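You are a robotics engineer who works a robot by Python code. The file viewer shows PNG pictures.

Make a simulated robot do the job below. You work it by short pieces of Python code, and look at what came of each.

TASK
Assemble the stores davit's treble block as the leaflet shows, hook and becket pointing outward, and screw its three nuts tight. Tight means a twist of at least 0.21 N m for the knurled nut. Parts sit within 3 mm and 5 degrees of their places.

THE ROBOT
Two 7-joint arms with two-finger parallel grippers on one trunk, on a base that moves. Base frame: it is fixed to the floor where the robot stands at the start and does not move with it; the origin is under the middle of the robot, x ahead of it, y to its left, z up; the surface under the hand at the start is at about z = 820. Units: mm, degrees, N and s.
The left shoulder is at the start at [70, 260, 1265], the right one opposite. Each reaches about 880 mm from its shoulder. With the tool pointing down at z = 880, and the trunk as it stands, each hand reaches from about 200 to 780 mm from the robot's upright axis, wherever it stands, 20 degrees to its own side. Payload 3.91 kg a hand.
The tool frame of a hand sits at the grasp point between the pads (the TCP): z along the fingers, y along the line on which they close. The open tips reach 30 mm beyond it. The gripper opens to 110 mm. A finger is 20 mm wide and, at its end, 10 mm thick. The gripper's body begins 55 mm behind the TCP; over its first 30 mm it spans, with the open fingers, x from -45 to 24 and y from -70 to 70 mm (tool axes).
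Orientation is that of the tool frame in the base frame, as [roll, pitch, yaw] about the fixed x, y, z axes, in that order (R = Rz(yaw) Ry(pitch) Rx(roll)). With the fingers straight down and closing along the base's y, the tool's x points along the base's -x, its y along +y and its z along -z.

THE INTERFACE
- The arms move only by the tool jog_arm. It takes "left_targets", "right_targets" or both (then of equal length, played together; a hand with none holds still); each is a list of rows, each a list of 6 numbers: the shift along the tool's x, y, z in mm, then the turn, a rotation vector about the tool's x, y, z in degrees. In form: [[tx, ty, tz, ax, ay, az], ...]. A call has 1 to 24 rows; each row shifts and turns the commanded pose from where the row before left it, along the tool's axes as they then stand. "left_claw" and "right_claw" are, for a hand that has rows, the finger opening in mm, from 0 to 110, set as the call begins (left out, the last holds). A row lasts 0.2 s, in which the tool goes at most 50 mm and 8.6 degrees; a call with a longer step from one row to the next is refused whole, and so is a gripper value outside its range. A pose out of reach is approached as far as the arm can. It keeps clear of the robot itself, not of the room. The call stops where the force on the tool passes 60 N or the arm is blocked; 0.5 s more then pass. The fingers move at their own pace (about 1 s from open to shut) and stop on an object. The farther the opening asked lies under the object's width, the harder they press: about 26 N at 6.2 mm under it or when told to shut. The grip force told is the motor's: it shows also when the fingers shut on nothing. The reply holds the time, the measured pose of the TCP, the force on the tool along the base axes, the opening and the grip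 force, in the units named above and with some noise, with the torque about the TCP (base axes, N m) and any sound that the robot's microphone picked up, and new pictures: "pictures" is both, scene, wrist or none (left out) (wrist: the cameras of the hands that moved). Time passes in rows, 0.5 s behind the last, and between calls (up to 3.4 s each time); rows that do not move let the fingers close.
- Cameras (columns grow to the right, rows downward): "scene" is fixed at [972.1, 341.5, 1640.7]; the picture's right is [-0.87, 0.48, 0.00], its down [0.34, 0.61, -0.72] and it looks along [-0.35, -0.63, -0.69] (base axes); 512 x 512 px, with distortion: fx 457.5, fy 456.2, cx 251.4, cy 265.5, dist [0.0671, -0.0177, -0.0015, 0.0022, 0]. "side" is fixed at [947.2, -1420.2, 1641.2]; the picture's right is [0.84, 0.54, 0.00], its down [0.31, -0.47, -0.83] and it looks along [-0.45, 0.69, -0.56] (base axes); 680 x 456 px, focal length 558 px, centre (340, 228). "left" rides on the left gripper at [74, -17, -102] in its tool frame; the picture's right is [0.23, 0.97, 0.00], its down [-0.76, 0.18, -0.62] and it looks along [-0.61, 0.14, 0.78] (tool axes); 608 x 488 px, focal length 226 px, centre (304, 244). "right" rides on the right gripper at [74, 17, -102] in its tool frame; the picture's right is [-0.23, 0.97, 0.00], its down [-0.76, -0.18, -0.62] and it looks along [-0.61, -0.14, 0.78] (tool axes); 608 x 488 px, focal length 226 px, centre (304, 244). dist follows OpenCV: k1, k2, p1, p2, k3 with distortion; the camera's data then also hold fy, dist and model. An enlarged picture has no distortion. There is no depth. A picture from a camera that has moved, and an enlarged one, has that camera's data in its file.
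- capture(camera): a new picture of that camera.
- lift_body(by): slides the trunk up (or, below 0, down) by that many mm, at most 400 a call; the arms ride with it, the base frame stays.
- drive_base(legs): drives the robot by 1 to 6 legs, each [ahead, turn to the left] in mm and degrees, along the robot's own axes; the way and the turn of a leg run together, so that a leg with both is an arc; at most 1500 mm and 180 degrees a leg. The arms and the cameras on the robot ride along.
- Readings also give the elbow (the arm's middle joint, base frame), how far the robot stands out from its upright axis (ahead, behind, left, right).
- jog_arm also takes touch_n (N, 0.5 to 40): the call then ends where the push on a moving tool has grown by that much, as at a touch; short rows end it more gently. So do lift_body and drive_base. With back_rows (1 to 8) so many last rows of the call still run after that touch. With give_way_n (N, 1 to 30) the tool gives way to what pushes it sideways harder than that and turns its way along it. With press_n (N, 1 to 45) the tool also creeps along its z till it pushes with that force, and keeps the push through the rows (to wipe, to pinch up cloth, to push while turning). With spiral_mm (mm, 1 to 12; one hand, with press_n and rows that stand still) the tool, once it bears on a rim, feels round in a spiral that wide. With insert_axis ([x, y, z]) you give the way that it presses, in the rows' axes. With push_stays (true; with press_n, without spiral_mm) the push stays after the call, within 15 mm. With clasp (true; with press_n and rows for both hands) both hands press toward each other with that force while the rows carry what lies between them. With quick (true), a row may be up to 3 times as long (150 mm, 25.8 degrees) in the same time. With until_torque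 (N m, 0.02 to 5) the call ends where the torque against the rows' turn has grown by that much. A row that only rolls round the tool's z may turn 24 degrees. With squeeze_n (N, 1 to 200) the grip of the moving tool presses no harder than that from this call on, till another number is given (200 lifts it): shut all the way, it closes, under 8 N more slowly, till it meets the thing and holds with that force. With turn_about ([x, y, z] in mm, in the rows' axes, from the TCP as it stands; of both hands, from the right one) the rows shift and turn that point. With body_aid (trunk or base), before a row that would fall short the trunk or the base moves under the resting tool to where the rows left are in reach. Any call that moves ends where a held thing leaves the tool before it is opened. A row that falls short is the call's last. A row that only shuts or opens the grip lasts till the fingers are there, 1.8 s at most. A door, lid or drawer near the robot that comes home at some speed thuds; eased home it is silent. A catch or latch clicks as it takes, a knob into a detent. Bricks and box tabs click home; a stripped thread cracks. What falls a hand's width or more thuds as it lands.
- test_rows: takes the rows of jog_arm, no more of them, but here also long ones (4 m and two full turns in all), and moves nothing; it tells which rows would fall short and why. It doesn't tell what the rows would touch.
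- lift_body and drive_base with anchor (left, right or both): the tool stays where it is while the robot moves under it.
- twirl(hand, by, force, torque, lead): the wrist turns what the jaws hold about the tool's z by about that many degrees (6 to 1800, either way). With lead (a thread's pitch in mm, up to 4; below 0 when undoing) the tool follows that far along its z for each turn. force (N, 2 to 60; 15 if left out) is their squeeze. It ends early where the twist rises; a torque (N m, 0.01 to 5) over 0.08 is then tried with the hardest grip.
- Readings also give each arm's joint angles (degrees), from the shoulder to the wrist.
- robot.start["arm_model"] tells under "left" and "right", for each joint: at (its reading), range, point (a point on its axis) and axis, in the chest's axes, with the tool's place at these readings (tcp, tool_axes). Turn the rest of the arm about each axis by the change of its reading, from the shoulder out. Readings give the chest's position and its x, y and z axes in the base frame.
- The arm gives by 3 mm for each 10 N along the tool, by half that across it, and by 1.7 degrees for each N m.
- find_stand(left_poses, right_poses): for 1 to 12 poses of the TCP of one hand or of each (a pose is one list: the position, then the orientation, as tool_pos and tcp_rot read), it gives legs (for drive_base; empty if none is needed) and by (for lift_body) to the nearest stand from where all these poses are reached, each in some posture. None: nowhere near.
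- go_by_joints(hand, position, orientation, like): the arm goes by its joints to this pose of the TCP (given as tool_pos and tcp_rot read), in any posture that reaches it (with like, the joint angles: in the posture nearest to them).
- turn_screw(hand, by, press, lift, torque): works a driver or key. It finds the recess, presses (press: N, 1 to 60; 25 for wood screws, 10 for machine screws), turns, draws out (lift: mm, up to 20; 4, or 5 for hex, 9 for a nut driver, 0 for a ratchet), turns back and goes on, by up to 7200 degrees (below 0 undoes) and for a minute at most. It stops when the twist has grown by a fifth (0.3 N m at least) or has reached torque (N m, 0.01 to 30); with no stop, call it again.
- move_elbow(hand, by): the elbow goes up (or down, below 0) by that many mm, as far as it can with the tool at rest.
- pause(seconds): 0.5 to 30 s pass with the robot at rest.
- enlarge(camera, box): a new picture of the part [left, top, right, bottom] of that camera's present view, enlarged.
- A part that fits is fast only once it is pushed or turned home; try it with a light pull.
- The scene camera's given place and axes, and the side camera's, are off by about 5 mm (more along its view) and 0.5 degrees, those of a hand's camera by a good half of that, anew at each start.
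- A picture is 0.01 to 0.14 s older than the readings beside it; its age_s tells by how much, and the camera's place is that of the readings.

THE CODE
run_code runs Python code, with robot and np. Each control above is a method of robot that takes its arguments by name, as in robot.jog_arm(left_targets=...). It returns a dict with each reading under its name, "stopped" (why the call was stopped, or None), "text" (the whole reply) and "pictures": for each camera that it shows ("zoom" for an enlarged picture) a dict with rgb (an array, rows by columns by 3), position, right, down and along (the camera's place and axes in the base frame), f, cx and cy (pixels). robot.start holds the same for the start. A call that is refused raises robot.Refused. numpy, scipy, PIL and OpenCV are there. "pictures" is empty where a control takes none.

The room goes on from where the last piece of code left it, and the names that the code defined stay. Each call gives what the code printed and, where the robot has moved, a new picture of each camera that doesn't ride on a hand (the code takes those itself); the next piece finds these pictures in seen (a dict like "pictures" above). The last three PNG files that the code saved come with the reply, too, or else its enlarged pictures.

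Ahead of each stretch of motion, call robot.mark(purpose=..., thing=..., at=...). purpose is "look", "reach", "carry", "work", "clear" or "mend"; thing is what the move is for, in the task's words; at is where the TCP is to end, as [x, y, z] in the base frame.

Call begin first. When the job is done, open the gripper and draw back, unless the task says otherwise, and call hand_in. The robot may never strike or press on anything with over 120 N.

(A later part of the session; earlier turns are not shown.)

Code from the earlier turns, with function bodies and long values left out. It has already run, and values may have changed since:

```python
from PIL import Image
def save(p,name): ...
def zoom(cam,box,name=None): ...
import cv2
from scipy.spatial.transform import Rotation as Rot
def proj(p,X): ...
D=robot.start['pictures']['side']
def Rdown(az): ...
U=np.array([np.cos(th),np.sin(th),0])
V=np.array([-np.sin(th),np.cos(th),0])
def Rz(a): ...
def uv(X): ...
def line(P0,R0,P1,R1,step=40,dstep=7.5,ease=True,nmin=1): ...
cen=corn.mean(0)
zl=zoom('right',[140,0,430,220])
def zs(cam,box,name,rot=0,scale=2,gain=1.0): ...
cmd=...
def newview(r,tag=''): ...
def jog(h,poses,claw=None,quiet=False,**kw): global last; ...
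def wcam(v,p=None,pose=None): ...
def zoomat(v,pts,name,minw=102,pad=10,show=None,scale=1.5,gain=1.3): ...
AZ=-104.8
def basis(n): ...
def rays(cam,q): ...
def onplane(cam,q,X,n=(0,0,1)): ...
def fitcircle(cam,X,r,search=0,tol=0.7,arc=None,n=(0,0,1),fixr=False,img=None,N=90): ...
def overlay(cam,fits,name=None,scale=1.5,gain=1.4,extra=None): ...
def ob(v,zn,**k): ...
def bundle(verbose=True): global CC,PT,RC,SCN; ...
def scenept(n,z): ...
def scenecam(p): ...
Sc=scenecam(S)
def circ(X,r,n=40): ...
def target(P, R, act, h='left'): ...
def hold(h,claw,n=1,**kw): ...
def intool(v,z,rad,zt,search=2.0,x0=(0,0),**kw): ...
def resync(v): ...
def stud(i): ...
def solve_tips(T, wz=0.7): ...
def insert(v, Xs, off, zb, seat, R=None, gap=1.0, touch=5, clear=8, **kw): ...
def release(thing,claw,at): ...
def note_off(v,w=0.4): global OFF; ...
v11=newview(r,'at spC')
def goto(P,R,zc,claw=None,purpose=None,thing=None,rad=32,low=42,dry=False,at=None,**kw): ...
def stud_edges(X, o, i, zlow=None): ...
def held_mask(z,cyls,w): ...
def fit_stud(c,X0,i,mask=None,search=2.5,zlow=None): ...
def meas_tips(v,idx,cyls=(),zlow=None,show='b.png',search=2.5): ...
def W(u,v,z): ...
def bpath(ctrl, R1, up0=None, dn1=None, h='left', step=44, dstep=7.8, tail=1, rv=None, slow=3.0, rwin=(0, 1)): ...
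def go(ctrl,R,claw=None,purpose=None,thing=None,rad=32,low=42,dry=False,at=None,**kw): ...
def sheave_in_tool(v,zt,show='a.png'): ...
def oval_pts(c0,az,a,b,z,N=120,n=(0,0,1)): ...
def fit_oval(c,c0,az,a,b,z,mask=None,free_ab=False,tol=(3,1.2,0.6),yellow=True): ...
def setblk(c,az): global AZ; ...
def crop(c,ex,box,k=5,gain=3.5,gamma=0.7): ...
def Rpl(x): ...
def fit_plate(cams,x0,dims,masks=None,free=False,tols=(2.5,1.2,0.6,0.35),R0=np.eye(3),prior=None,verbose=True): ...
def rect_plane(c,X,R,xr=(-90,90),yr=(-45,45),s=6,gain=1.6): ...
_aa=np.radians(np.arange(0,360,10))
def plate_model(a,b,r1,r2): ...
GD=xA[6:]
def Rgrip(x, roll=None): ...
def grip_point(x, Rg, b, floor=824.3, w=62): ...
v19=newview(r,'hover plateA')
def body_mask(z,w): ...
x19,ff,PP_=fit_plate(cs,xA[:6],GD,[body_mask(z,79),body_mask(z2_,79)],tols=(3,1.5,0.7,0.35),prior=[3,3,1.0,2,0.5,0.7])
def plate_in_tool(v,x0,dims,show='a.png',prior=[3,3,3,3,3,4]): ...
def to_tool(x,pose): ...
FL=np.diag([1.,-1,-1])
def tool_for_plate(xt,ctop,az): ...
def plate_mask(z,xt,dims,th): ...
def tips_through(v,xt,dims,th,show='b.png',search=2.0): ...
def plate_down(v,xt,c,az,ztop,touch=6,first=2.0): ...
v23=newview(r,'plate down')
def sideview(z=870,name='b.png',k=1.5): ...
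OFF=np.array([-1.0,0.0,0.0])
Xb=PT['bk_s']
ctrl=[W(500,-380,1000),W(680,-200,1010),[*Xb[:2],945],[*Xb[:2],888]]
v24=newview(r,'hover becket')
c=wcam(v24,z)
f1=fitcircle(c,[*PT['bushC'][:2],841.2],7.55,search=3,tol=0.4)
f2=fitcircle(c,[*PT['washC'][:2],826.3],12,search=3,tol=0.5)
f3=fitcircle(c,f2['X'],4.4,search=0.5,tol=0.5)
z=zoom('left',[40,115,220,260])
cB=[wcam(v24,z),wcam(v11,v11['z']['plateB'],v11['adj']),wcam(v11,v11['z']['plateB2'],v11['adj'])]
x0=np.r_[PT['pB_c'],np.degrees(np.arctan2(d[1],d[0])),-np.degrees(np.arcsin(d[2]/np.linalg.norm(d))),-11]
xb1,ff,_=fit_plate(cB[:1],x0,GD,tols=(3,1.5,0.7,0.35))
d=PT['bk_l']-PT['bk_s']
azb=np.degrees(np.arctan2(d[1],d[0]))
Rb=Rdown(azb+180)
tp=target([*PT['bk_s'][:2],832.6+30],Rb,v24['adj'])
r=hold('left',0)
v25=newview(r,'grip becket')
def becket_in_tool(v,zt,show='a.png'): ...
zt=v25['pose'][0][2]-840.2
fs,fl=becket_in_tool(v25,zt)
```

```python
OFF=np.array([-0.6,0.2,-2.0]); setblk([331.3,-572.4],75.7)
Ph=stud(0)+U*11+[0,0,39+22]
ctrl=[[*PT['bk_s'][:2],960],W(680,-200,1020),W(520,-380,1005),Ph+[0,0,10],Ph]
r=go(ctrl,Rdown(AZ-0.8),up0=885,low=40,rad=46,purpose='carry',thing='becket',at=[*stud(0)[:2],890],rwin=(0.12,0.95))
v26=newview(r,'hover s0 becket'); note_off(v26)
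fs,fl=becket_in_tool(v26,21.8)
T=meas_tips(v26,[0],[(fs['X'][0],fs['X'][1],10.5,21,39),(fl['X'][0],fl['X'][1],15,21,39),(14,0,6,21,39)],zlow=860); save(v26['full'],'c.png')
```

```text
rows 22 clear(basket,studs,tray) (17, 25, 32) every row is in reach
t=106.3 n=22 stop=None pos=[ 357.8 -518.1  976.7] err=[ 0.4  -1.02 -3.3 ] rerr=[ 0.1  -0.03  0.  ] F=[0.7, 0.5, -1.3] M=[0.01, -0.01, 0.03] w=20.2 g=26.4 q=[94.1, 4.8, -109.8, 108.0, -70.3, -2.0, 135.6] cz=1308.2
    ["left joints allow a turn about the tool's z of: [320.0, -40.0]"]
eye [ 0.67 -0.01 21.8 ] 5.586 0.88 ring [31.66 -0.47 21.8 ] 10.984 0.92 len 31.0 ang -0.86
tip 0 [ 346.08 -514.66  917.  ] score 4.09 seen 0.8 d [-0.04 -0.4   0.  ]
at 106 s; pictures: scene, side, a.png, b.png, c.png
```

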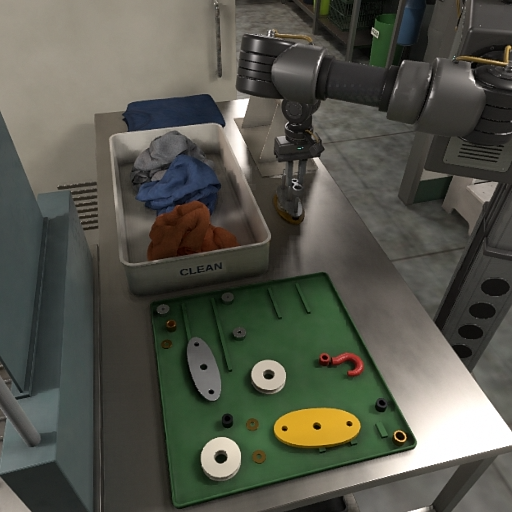

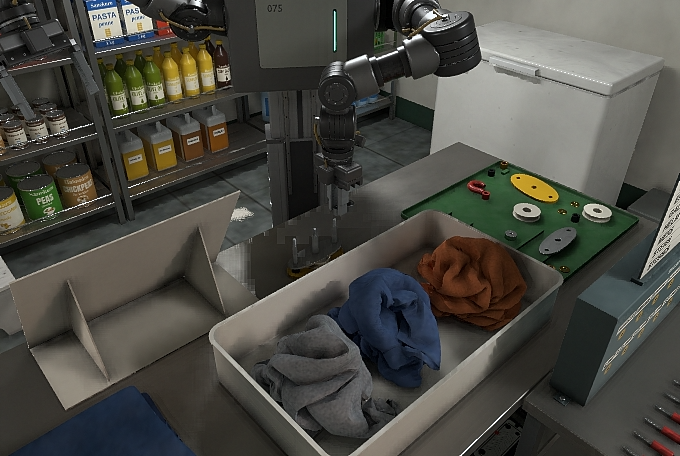

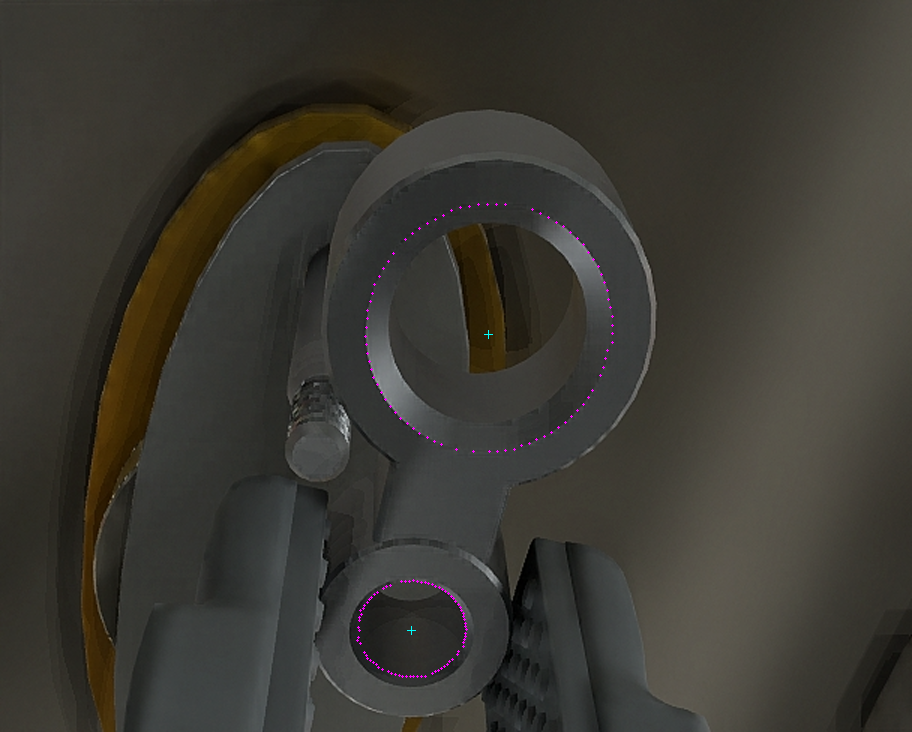

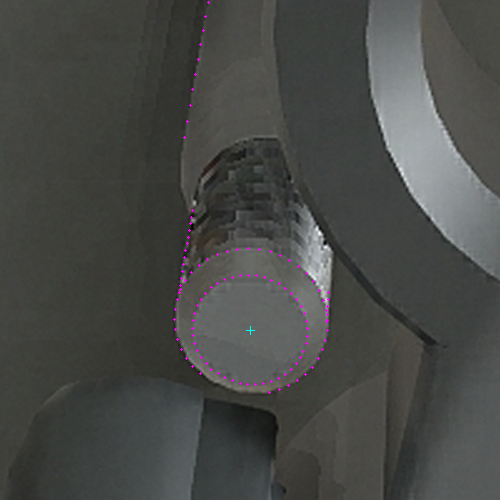

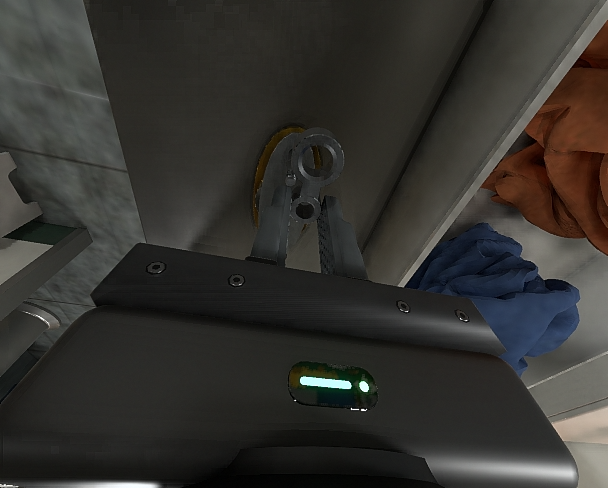

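```python
r=insert(v26,T[0]['X'],[0.85,0.0],38.7,850.8,R=Rdown(AZ-0.8),gap=-0.3,touch=4.5,clear=7)
v27=newview(r,'seat becket'); print(v27['pose'][0])
if r['stopped']: resync(v27)
z=zoom('left',[215,95,415,255]); overlay(wcam(v27,z),[],'a.png',1.5,1.5); _=sideview()
```

```text
shift [-11.54   2.52 -87.5 ]
t=111.0 n=11 stop=stopped in row 11 (left hand): the force on the tool changed by as much as was asked; the commanded pose now lies on the row's line, as far along as the tool got pos=[ 345.1 -514.9  889. ] err=[-0.77 -0.33 -3.5 ] rerr=[ 0.32 -0.05 -0.13] F=[1.1, 0.8, 0.4] M=[0.03, -0.03, 0.0] w=20.2 g=26.3 q=[84.9, 1.9, -116.1, 100.6, -65.1, -9.6, 131.2] cz=1304.6
    ["left joints allow a turn about the tool's z of: [310.0, -40.0]", "stopped in row 11 (left hand): the force on the tool changed by as much as was asked; the commanded pose now lies on the row's line, as far along as the tool got"]
[ 345.31 -515.49  889.84]
at 111 s; pictures: scene, side, a.png, b.png
```

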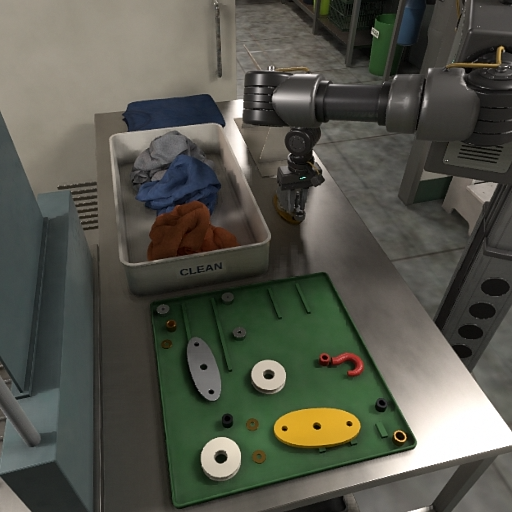

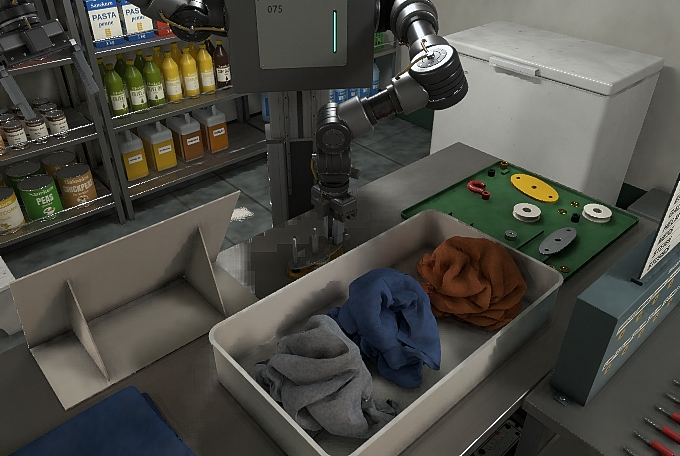

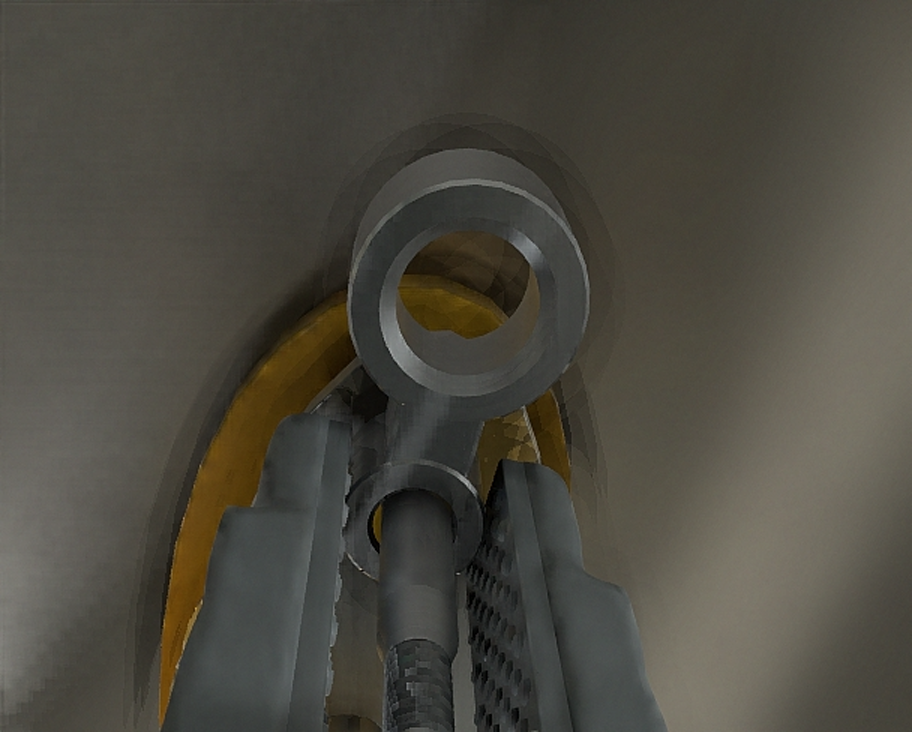

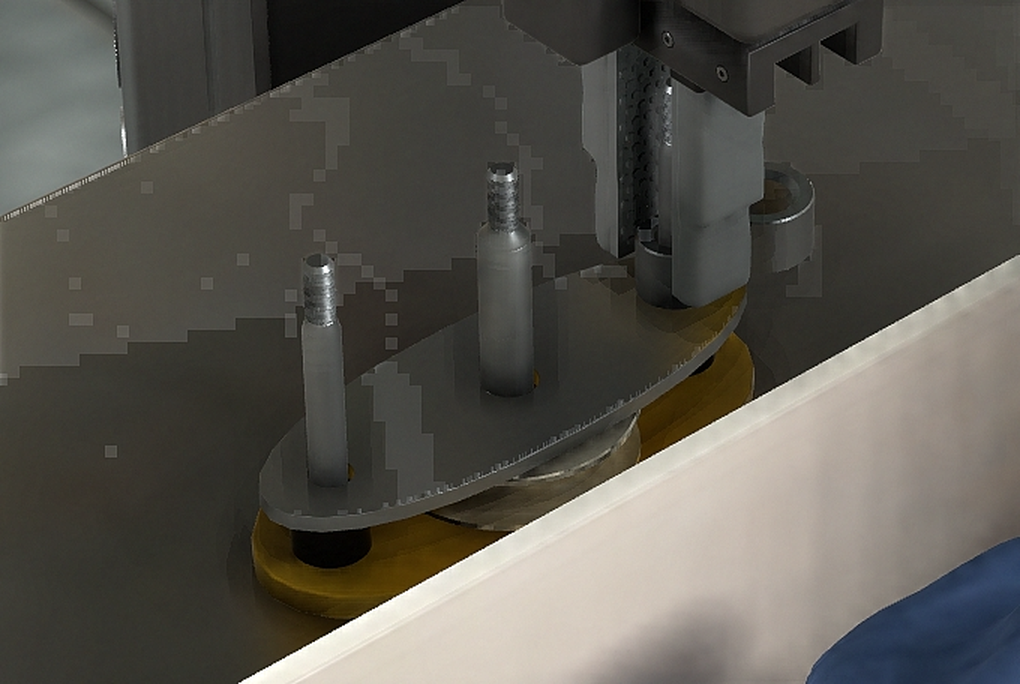

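```python
Xh0=scenept('hook',841.8); print(Xh0,uv(Xh0))
q=proj(Sc,Xh0+[-25,20,-8]); zs2=zoom('scene',[q[0]-43,q[1]-43,q[0]+43,q[1]+43]); ch=scenecam(zs2)
im,to=rect_plane(ch,np.r_[Xh0[:2],833],Rz(145),xr=(-25,95),yr=(-45,45),s=8,gain=1.3)
for x in range(-20,95,10): cv2.line(im,to((x,-45)),to((x,45)),(255,255,0) if x==0 else (120,120,120),1)
for y in range(-40,45,10): cv2.line(im,to((-25,y)),to((95,y)),(255,255,0) if y==0 else (120,120,120),1)
Image.fromarray(im).save('a.png')
_=zs('right',[150,28,230,92],'b.png',180,1.6,1.5)
```

```text
[561.67 -73.85 841.8 ] [563.07  62.26 841.8 ]
at 111 s; pictures: a.png, b.png
```

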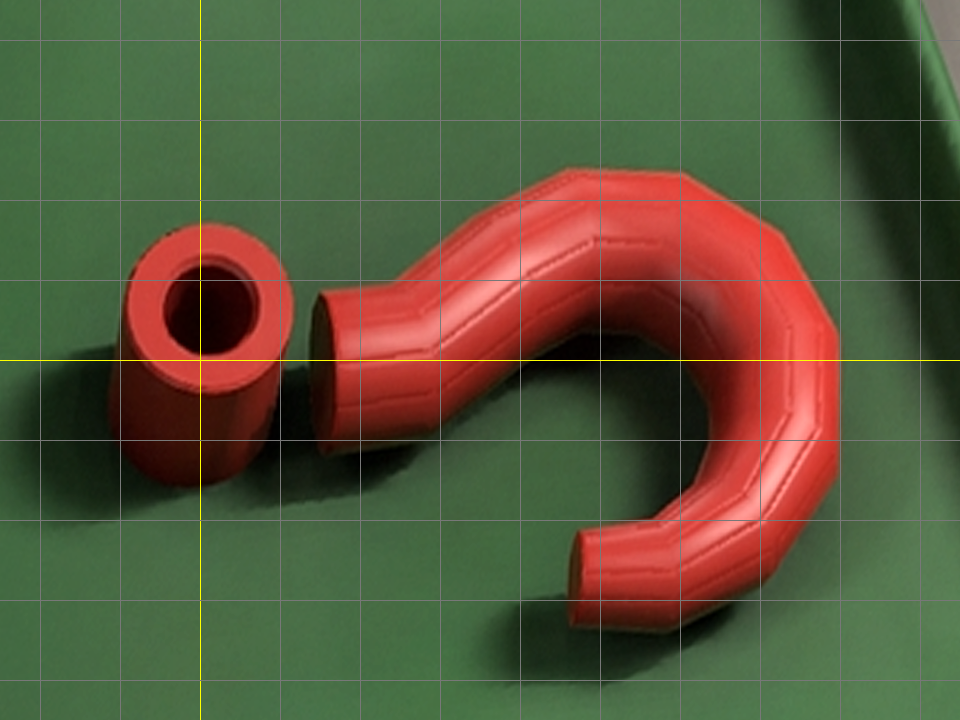

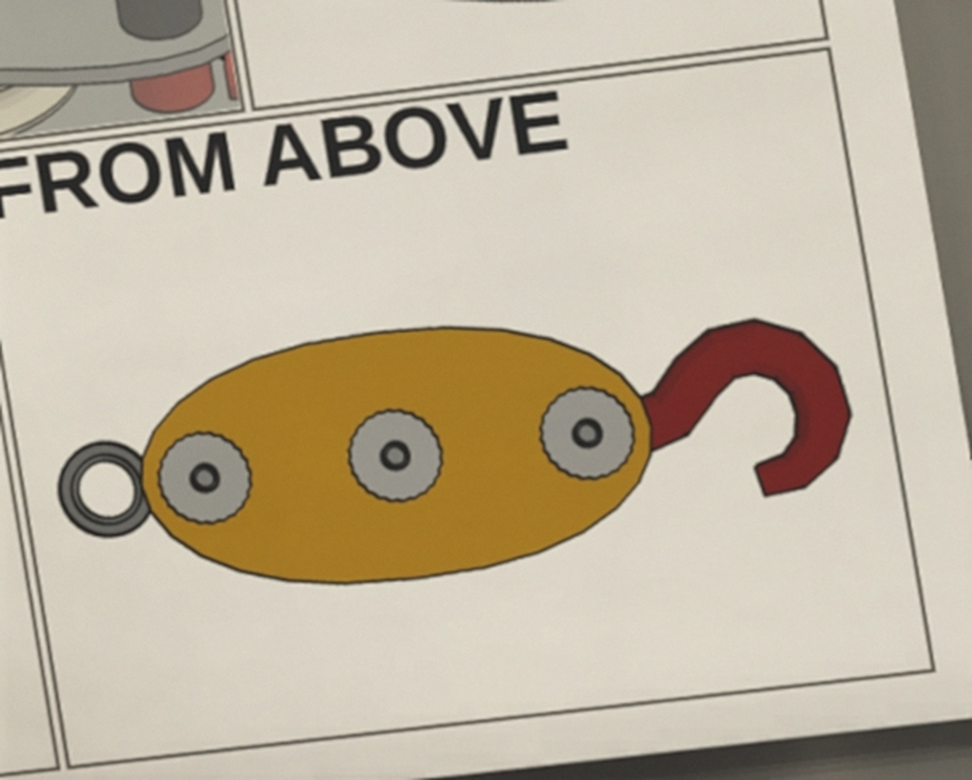

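```python
# sheet corners in the enlarged leaflet picture (it was shown turned by 180 degrees, twice the size)
cs_=[(608-x/2,488-y/2) for x,y in [(68,241),(1066,96),(1190,837),(177,946)]]
dd=rays(zl,np.array(cs_)); vx=np.cross(np.cross(dd[0],dd[1]),np.cross(dd[3],dd[2])); vy=np.cross(np.cross(dd[0],dd[3]),np.cross(dd[1],dd[2])); vx/=np.linalg.norm(vx);vy/=np.linalg.norm(vy)
print('square?',vx@vy); nL=np.cross(vx,vy); nL/=np.linalg.norm(nL)
zt_=zoom('right',[150,28,230,92]); o=np.array(zt_['position'])
if nL@(o-cen)<0: nL=-nL
nuts=onplane(zt_,np.array([(608-x/1.6,488-y/1.6) for x,y in [(205,478),(395,456),(587,433)]]),cen,nL); k=60/np.linalg.norm(nuts[2]-nuts[1]); print(np.linalg.norm(np.diff(nuts,axis=0),axis=1))
ex=(nuts[2]-nuts[0])/np.linalg.norm(nuts[2]-nuts[0]); ey=np.cross(nL,ex)
im,to=rect_plane(zt_,nuts[2],np.c_[ex/k,ey/k,nL],xr=(-25,95),yr=(-45,45),s=8,gain=1.5)
for x in range(-20,95,10): cv2.line(im,to((x,-45)),to((x,45)),(0,0,255) if x==0 else (120,120,120),1)
for y in range(-40,45,10): cv2.line(im,to((-25,y)),to((95,y)),(0,0,255) if y==0 else (120,120,120),1)
Image.fromarray(im).save('a.png'); LEAFHOOK=im
```

```text
square? -0.004758920590904084
[27.04 27.17]
at 111 s; pictures: a.png
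```

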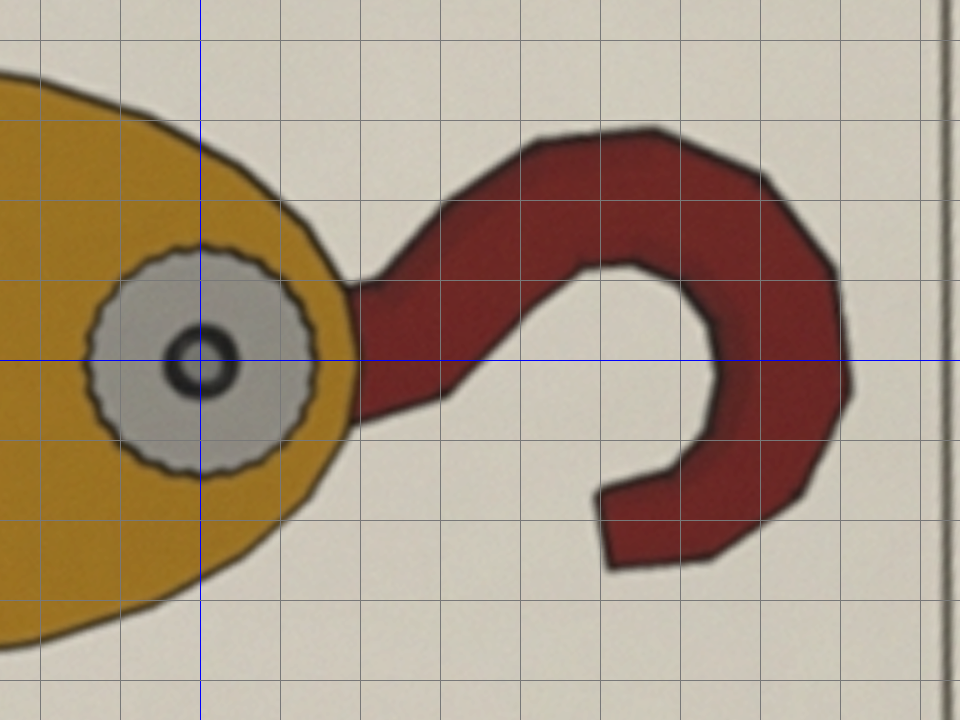

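```python
HKC=np.array([(17,0.2,8.2),(26.7,2.8,8.1),(35.7,12.7,8.1),(44.9,19.4,8.05),(55.6,20.4,8.1),(65.1,16.4,8),(71.5,8.1,7.9),(73,-2.9,7.9),(69.1,-13,6.8),(61.2,-19.2,5.7),(54,-20.6,4.8)])
HKD=np.concatenate([np.linspace(a,b,6)[:-1] for a,b in zip(HKC[:-1],HKC[1:])]+[HKC[-1:]]); HKD=HKD[HKD[:,0]>21]
def redmask(c):
    a=c['rgb'].astype(float); return np.clip((a[...,0]-1.45*np.maximum(a[...,1],a[...,2])-2)/6,0,1)*(a[...,1]<0.62*a[...,0]+3)
def hook_sil(c,X,R):
    m=np.zeros(c['rgb'].shape[:2],np.uint8); o=np.array(c['position'])
    for x,y,r_ in HKD:
        p_=X+R@np.array([x,y,0]); e1,e2,_=basis(p_-o); cv2.fillConvexPoly(m,(proj(c,p_+r_*(np.outer(np.cos(_aa),e1)+np.outer(np.sin(_aa),e2)))*16-8).astype(np.int32),255,cv2.LINE_AA,4)
    return m/255.
def fit_hook(c,X,az0,valid=None,span=8,R0=np.eye(3),pitches=(0,)):
    rm=redmask(c); best=[]
    for pt in pitches:
      for az in np.arange(az0-span,az0+span+.01,0.25):
        m=hook_sil(c,X,R0@Rz(az)@Rot.from_euler('y',pt,degrees=True).as_matrix()); best.append((((2*rm-1)*m*(1 if valid is None else valid)).sum(),az,pt))
    s,az,pt=max(best); m=hook_sil(c,X,R0@Rz(az)@Rot.from_euler('y',pt,degrees=True).as_matrix()); im=np.clip(c['rgb']*1.5,0,255).astype(np.uint8).copy()
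    cv2.drawContours(im,cv2.findContours((m>0.5).astype(np.uint8),cv2.RETR_LIST,cv2.CHAIN_APPROX_NONE)[0],-1,(0,255,255),1)
    return az,pt,im
azh,_,im=fit_hook(ch,np.r_[Xh0[:2],832.8],138.5); print('hook heading',azh); Image.fromarray(im).resize((900,900),Image.LANCZOS).save('c.png')
OFF=np.array([-0.6,-0.5,0.3])
release('becket',40,[345,-515,960])
Rk=Rdown(azh)
ctrl=[W(490,-340,990),W(590,-170,985),W(600,-30,925),[*Xh0[:2],900],[*Xh0[:2],886]]
r=go(ctrl,Rk,up0=958,low=31,rad=34,purpose='reach',thing='hook',at=[*Xh0[:2],855.5],rwin=(0.0,0.92))
v28=newview(r,'hover hook'); print(v28['pose'][0]-cmd['left'][0])
z=zoom('left',[235,150,385,270]); v28['z']['p']=z; c=wcam(v28,z)
fs=fitcircle(c,[*Xh0[:2],840.9],5.56,search=3,tol=0.4); print(fs['X'],fs['r'],fs['frac'])
az2,_,im=fit_hook(c,np.r_[fs['X'][:2],832.8],azh,1-body_mask(z,40)); print(az2); c['rgb']=im; overlay(c,[fs],'a.png',gain=1); _=sideview()
```

```text
hook heading 138.25
rows 22 clear(basket,studs,tray) (11, 18, 17) every row is in reach
t=116.5 n=22 stop=None pos=[558.8 -71.2 888.7] err=[-3.47  2.15  3.  ] rerr=[0.42 0.03 0.35] F=[0.4, -0.6, -0.2] M=[-0.02, -0.02, 0.03] w=40.1 g=0.1 q=[88.5, 89.7, -130.0, 128.5, -55.7, -24.4, -51.7] cz=1304.5
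    ["left joints allow a turn about the tool's z of: [120.0, -220.0]"]
[-2.96  2.31  3.32]
[561.9 -73.8 840.9] 5.525103314747687 1.0
137.5
at 116 s; pictures: scene, side, c.png, a.png, b.png
```

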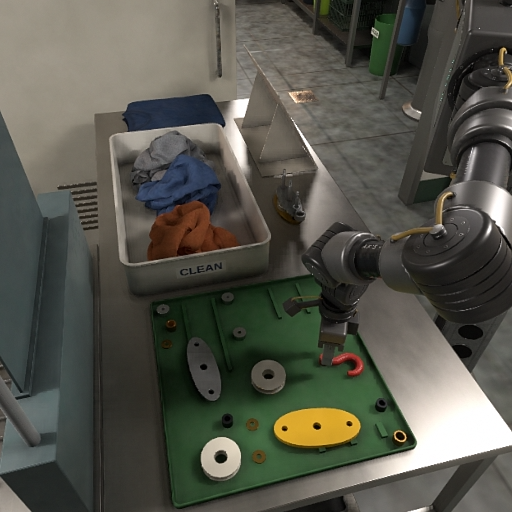

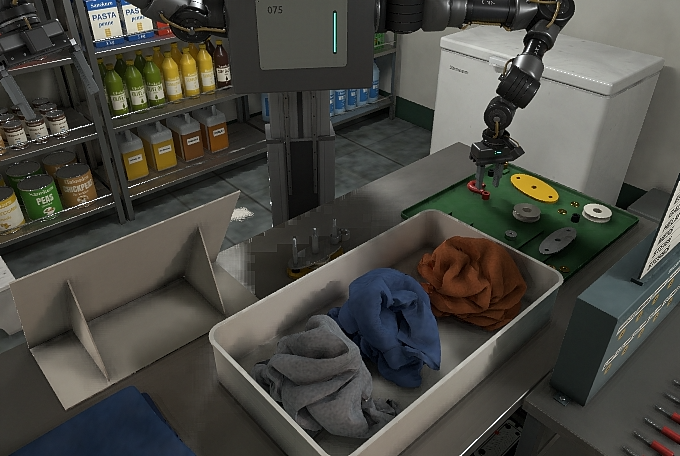

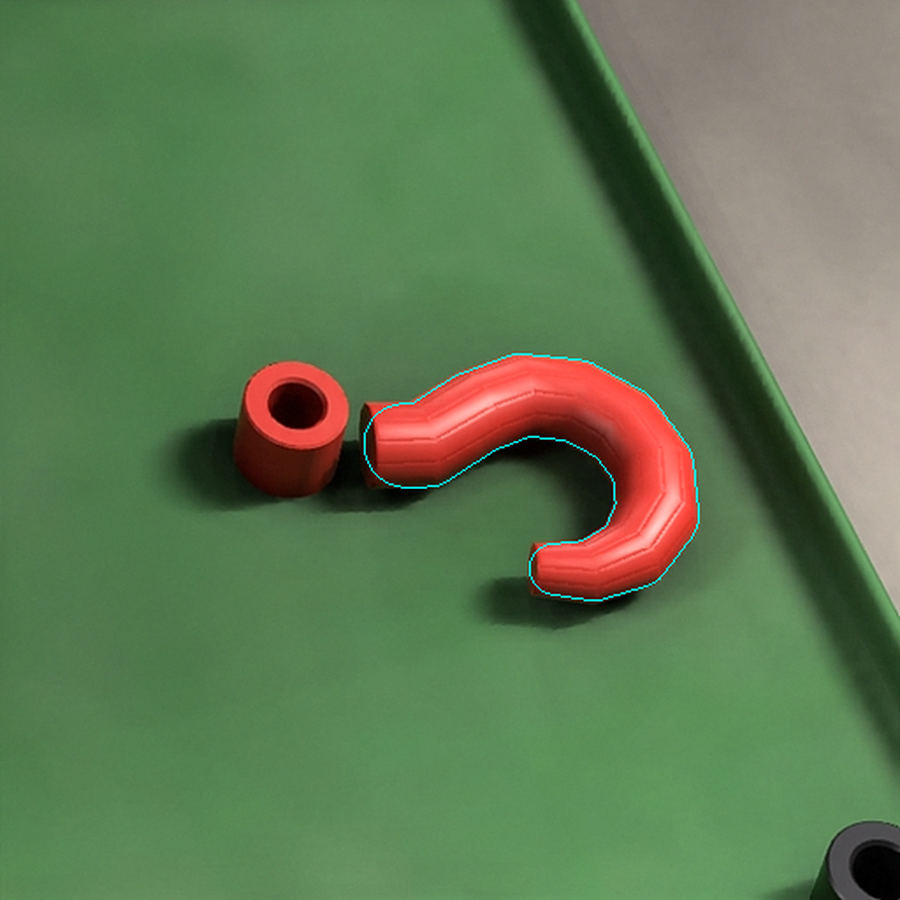

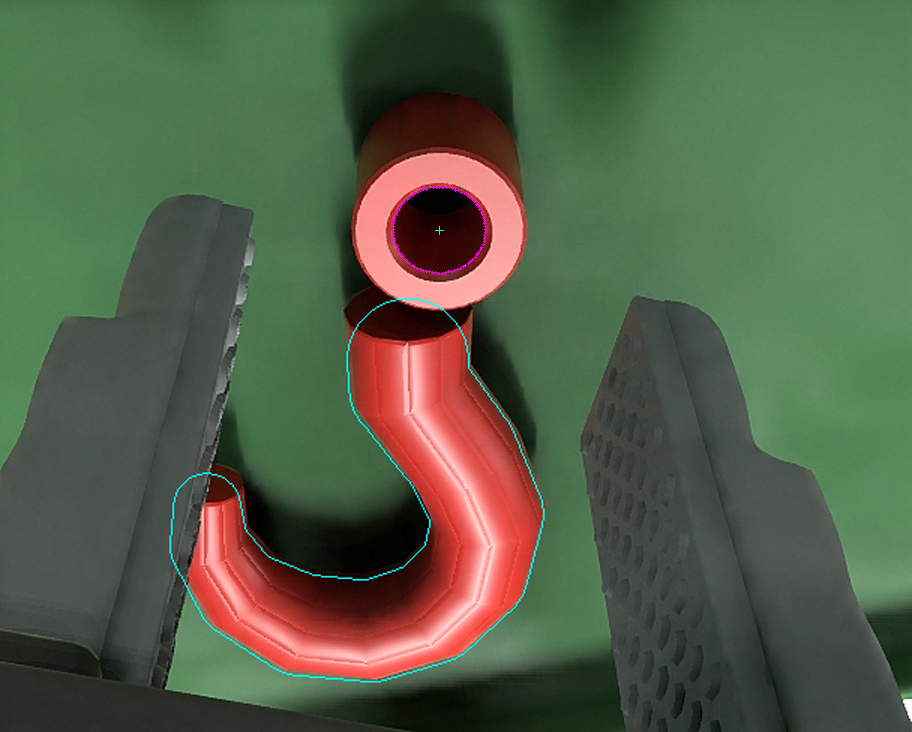

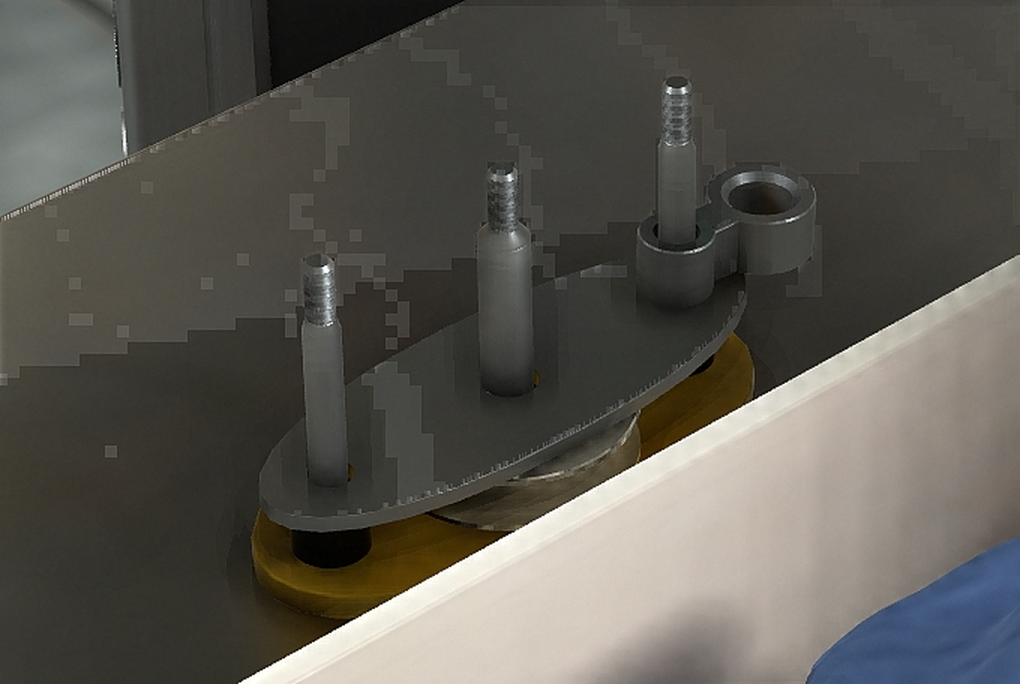

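```python
ob(v28,'p',hook=proj(c,fs['X']+[0,0,0.9]))
azh=138.0; Rk=Rdown(azh)
tp=target([*fs['X'][:2],825.0+30],Rk,v28['pose'])
r=jog('left',line(*cmd['left'],*tp,step=10),claw=32,touch_n=3)
if r['stopped']:
    v=newview(r,'touch'); resync(v); print('touched',v['pose'][0])
r=hold('left',0)
v29=newview(r,'grip hook'); print(v29['pose'][0],v29['pose'][0]-cmd['left'][0])
def hook_in_tool(v,zt,show='a.png'):
    z=zoom('left',[235,160,385,280]); v['z']['held']=z
    fs,c=intool(v,z,5.54,zt,search=2.5,tol=0.4)
    az,pt,im=fit_hook(c,fs['X']+[0,0,8.1],180,1-body_mask(z,v['w']),span=5,R0=FL)
    print('eye',fs['X'],round(fs['r'],3),round(fs['frac'],2),'heading in tool',az-180); c['rgb']=im; overlay(c,[fs],show,gain=1); return fs,az-180
fs,ha=hook_in_tool(v29,v29['pose'][0][2]-840.9)
robot.mark(purpose='carry',thing='hook',at=[*stud(2)[:2],882])
P,R=cmd['left']; r=jog('left',line(P,R,P+[0,0,25],R,step=10))
v30=newview(r,'lift hook'); fs2,ha2=hook_in_tool(v30,fs['X'][2],'b.png')
P,R=v30['pose']; q=proj(D,P+[-25,20,-20]); zs1=zoom('side',[q[0]-57,q[1]-38,q[0]+57,q[1]+38]); Image.fromarray(np.clip(zs1['rgb']*1.5,0,255).astype(np.uint8)).resize((1020,684),Image.LANCZOS).save('c.png')
```

```text
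t=118.2 n=5 stop=None pos=[562.6 -75.3 854.8] err=[-2.26  0.81  3.12] rerr=[ 0.28 -0.15  0.16] F=[-0.4, -0.2, 1.8] M=[0.05, 0.02, 0.04] w=32.2 g=0.0 q=[82.4, 85.2, -132.9, 123.4, -44.7, -25.8, -55.9] cz=1304.6
    ["left joints allow a turn about the tool's z of: [110.0, -220.0]"]
t=118.7 n=1 stop=None pos=[562.6 -75.2 854.9] err=[-2.26  0.91  3.22] rerr=[ 0.21 -0.22  0.16] F=[1.2, 0.5, 3.2] M=[0.03, -0.04, 0.02] w=20.7 g=25.8 q=[82.4, 85.1, -132.9, 123.4, -44.7, -25.8, -55.8] cz=1304.6
    ["left joints allow a turn about the tool's z of: [110.0, -220.0]"]
[562.68 -75.58 855.  ] [-2.18  0.53  3.32]
eye [-1.63  0.04 14.1 ] 5.585 0.99 heading in tool -1.25
t=119.9 n=4 stop=None pos=[562.6 -74.5 878.8] err=[-2.26  1.61  2.12] rerr=[ 0.22 -0.36  0.16] F=[0.2, -0.1, -2.0] M=[-0.06, -0.06, 0.0] w=20.7 g=25.6 q=[85.6, 88.5, -129.7, 126.9, -51.9, -25.0, -53.7] cz=1304.5
    ["left joints allow a turn about the tool's z of: [110.0, -220.0]"]
eye [-1.63  0.02 14.1 ] 5.581 0.98 heading in tool -0.75
at 120 s; pictures: scene, side, a.png, b.png, c.png
```

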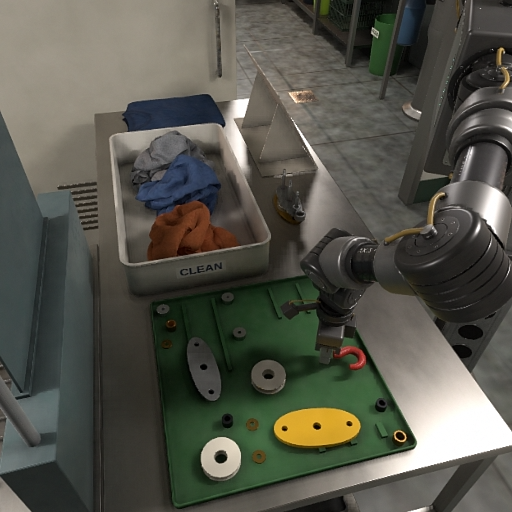

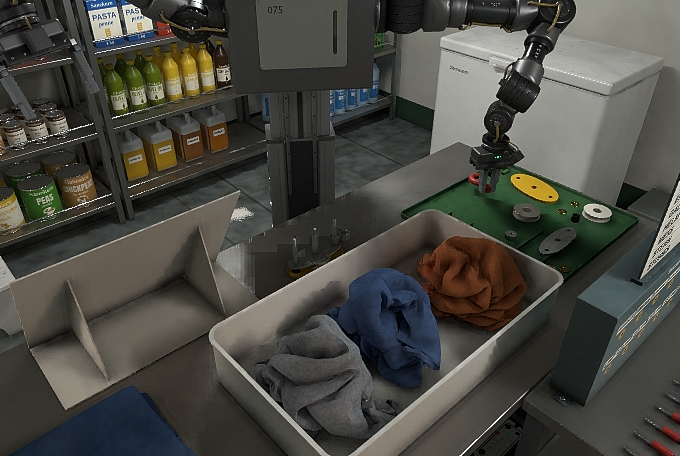

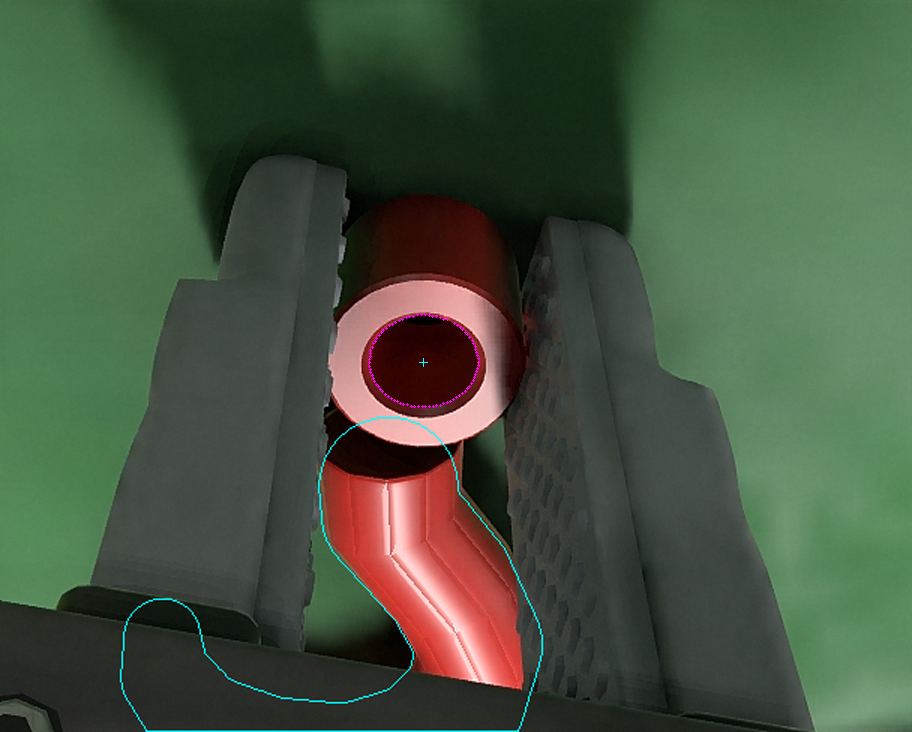

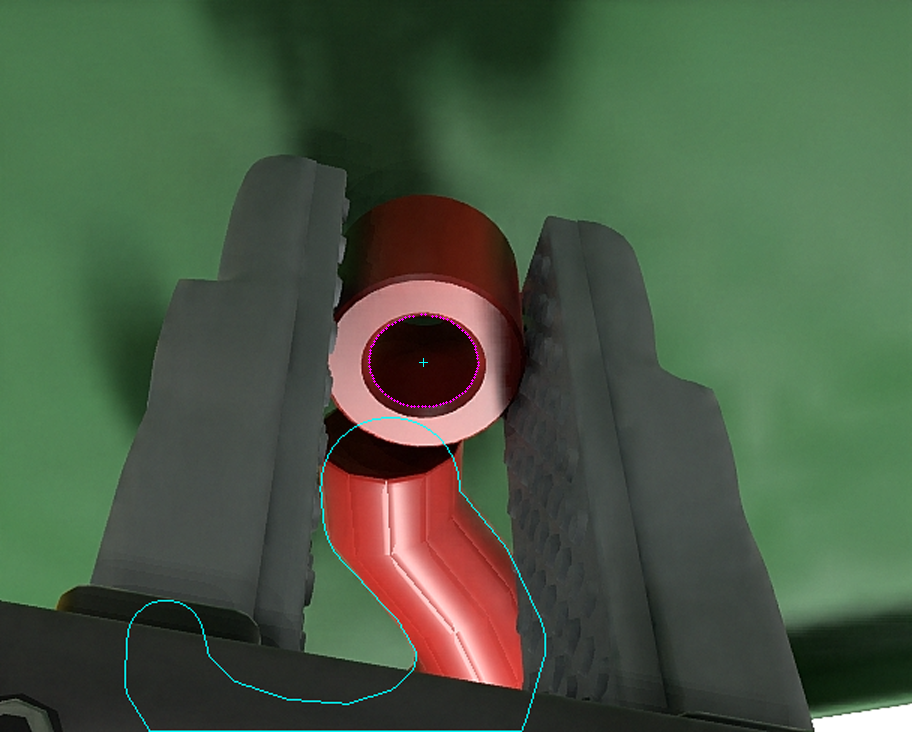

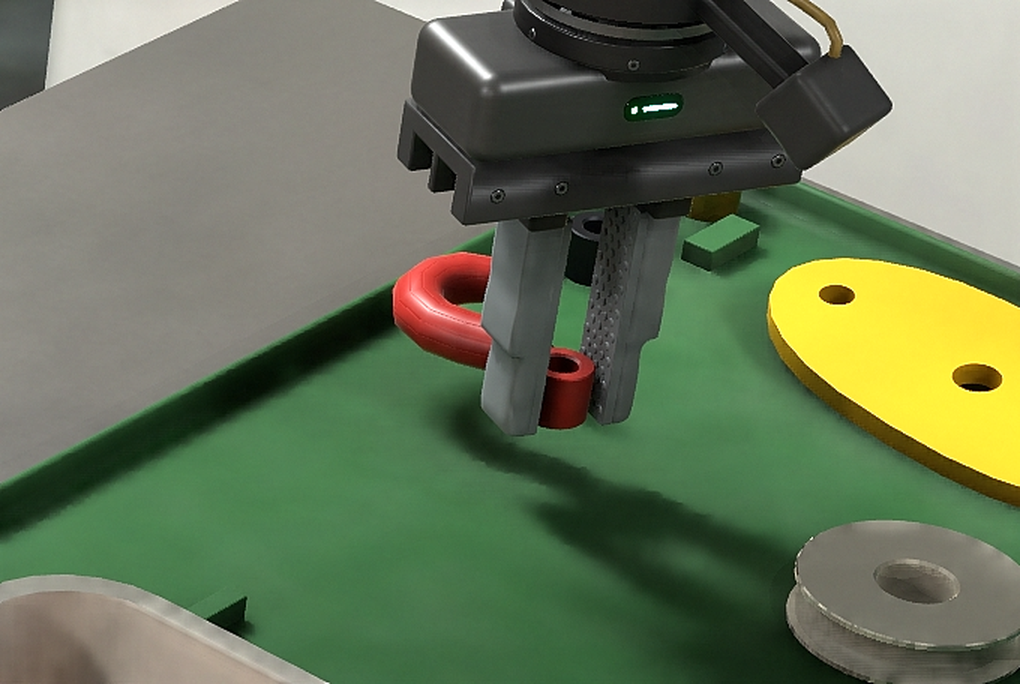

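```python
OFF=np.array([-0.8,-0.3,-1.0])
Ph=stud(2)+[0,0,30+24]
ctrl=[W(595,-20,925),W(590,-170,990),W(490,-340,990),Ph+V*40+[0,0,8],Ph]
r=go(ctrl,Rdown(AZ+0.5),up0=885,low=31,rad=45,purpose='carry',thing='hook',at=[*stud(2)[:2],881],rwin=(0.03,0.85),step=40)
v31=newview(r,'hover s2 hook'); note_off(v31)
fs,ha=hook_in_tool(v31,13.1)
T=meas_tips(v31,[1,2],[(fs['X'][0],fs['X'][1],10.5,12,30)],zlow=860); cb_,db_=solve_tips(T)
```

```text
rows 23 clear(basket,studs,tray) (13, 24, 20) every row is in reach
t=124.9 n=23 stop=None pos=[ 316.7 -630.5  972.1] err=[-0.58 -0.26  0.1 ] rerr=[0.24 0.15 0.1 ] F=[-0.4, 1.0, -3.0] M=[0.13, 0.02, -0.02] w=20.7 g=26.3 q=[93.3, -11.4, -111.3, 77.8, -69.1, 7.9, 125.0] cz=1309.3
    ["left joints allow a turn about the tool's z of: [180.0, -50.0]"]
eye [-1.02 -0.13 13.1 ] 5.551 0.89 heading in tool 0.0
tip 1 [ 331.06 -572.56  917.  ] score 4.11 seen 1.0 d [-0.24 -0.16  0.  ]
tip 2 [ 316.28 -630.54  917.  ] score 5.04 seen 0.83 d [-0.2  0.   0. ]
block here [ 331.09 -572.57  916.69] az 75.7 k 1.0019
at 125 s; pictures: scene, side, a.png, b.png
```

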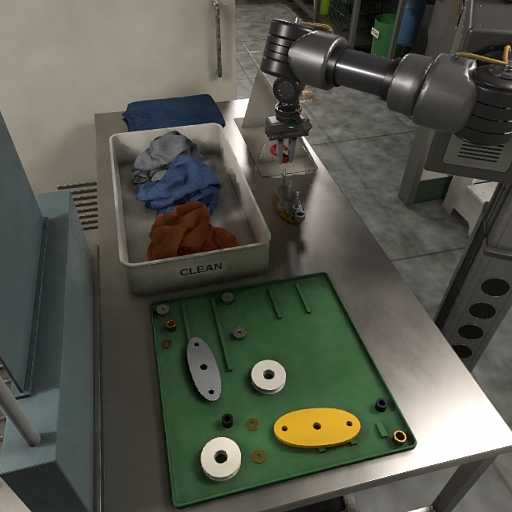

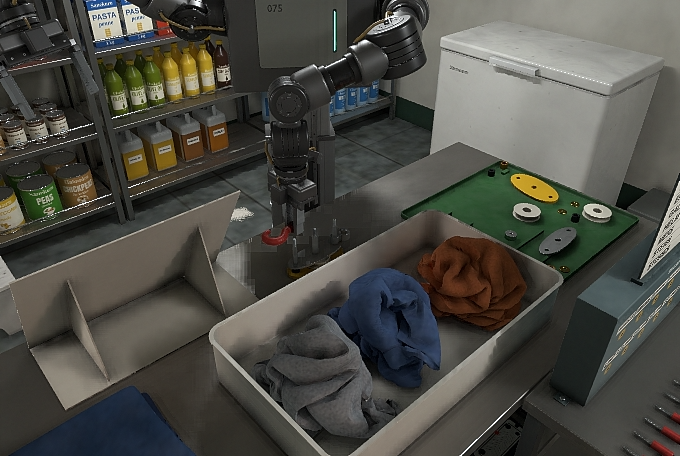

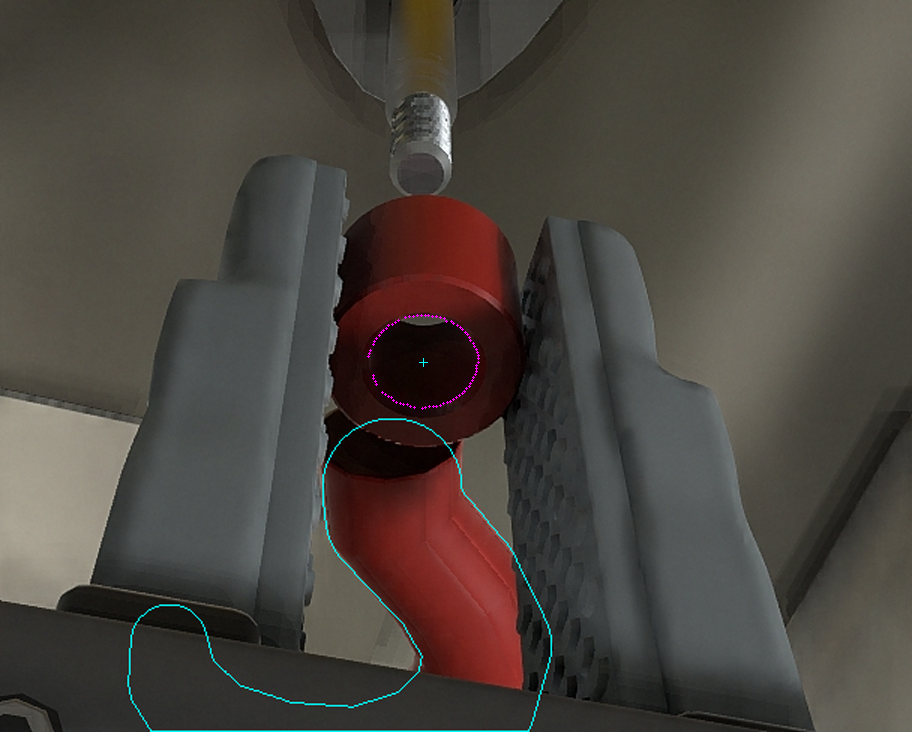

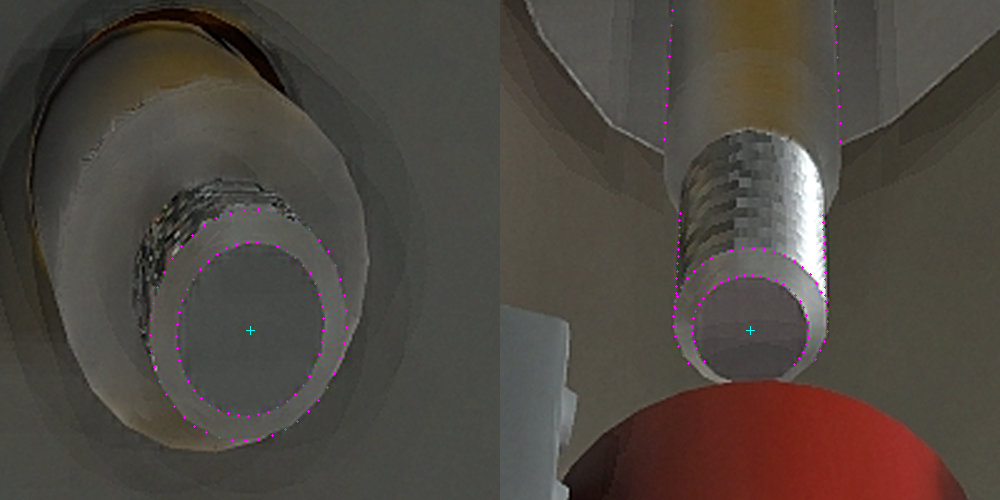

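```python
setblk(cb_,75.7)
r=insert(v31,cb_-db_*60,[-1.03,-0.05],30,850.8,R=Rdown(AZ+0.3),gap=0.6,touch=4.5,clear=8)
v32=newview(r,'seat hook'); print(v32['pose'][0])
if r['stopped']: resync(v32)
z=zoom('left',[215,125,415,285]); overlay(wcam(v32,z),[],'a.png',1.5,1.5); _=sideview()
```

```text
shift [ -0.61   0.93 -90.97]
t=129.4 n=10 stop=stopped in row 10 (left hand): the force on the tool changed by as much as was asked; the commanded pose now lies on the row's line, as far along as the tool got pos=[ 316.5 -629.8  881.9] err=[-0.17 -0.49  0.87] rerr=[ 0.35 -0.28 -0.14] F=[0.0, -0.1, -1.6] M=[0.08, -0.03, 0.0] w=20.7 g=26.2 q=[83.9, -14.3, -118.6, 68.9, -62.9, 3.6, 120.1] cz=1305.9
    ["left joints allow a turn about the tool's z of: [130.0, -60.0]", "stopped in row 10 (left hand): the force on the tool changed by as much as was asked; the commanded pose now lies on the row's line, as far along as the tool got"]
[ 316.44 -630.    882.3 ]
at 129 s; pictures: scene, side, a.png, b.png
```

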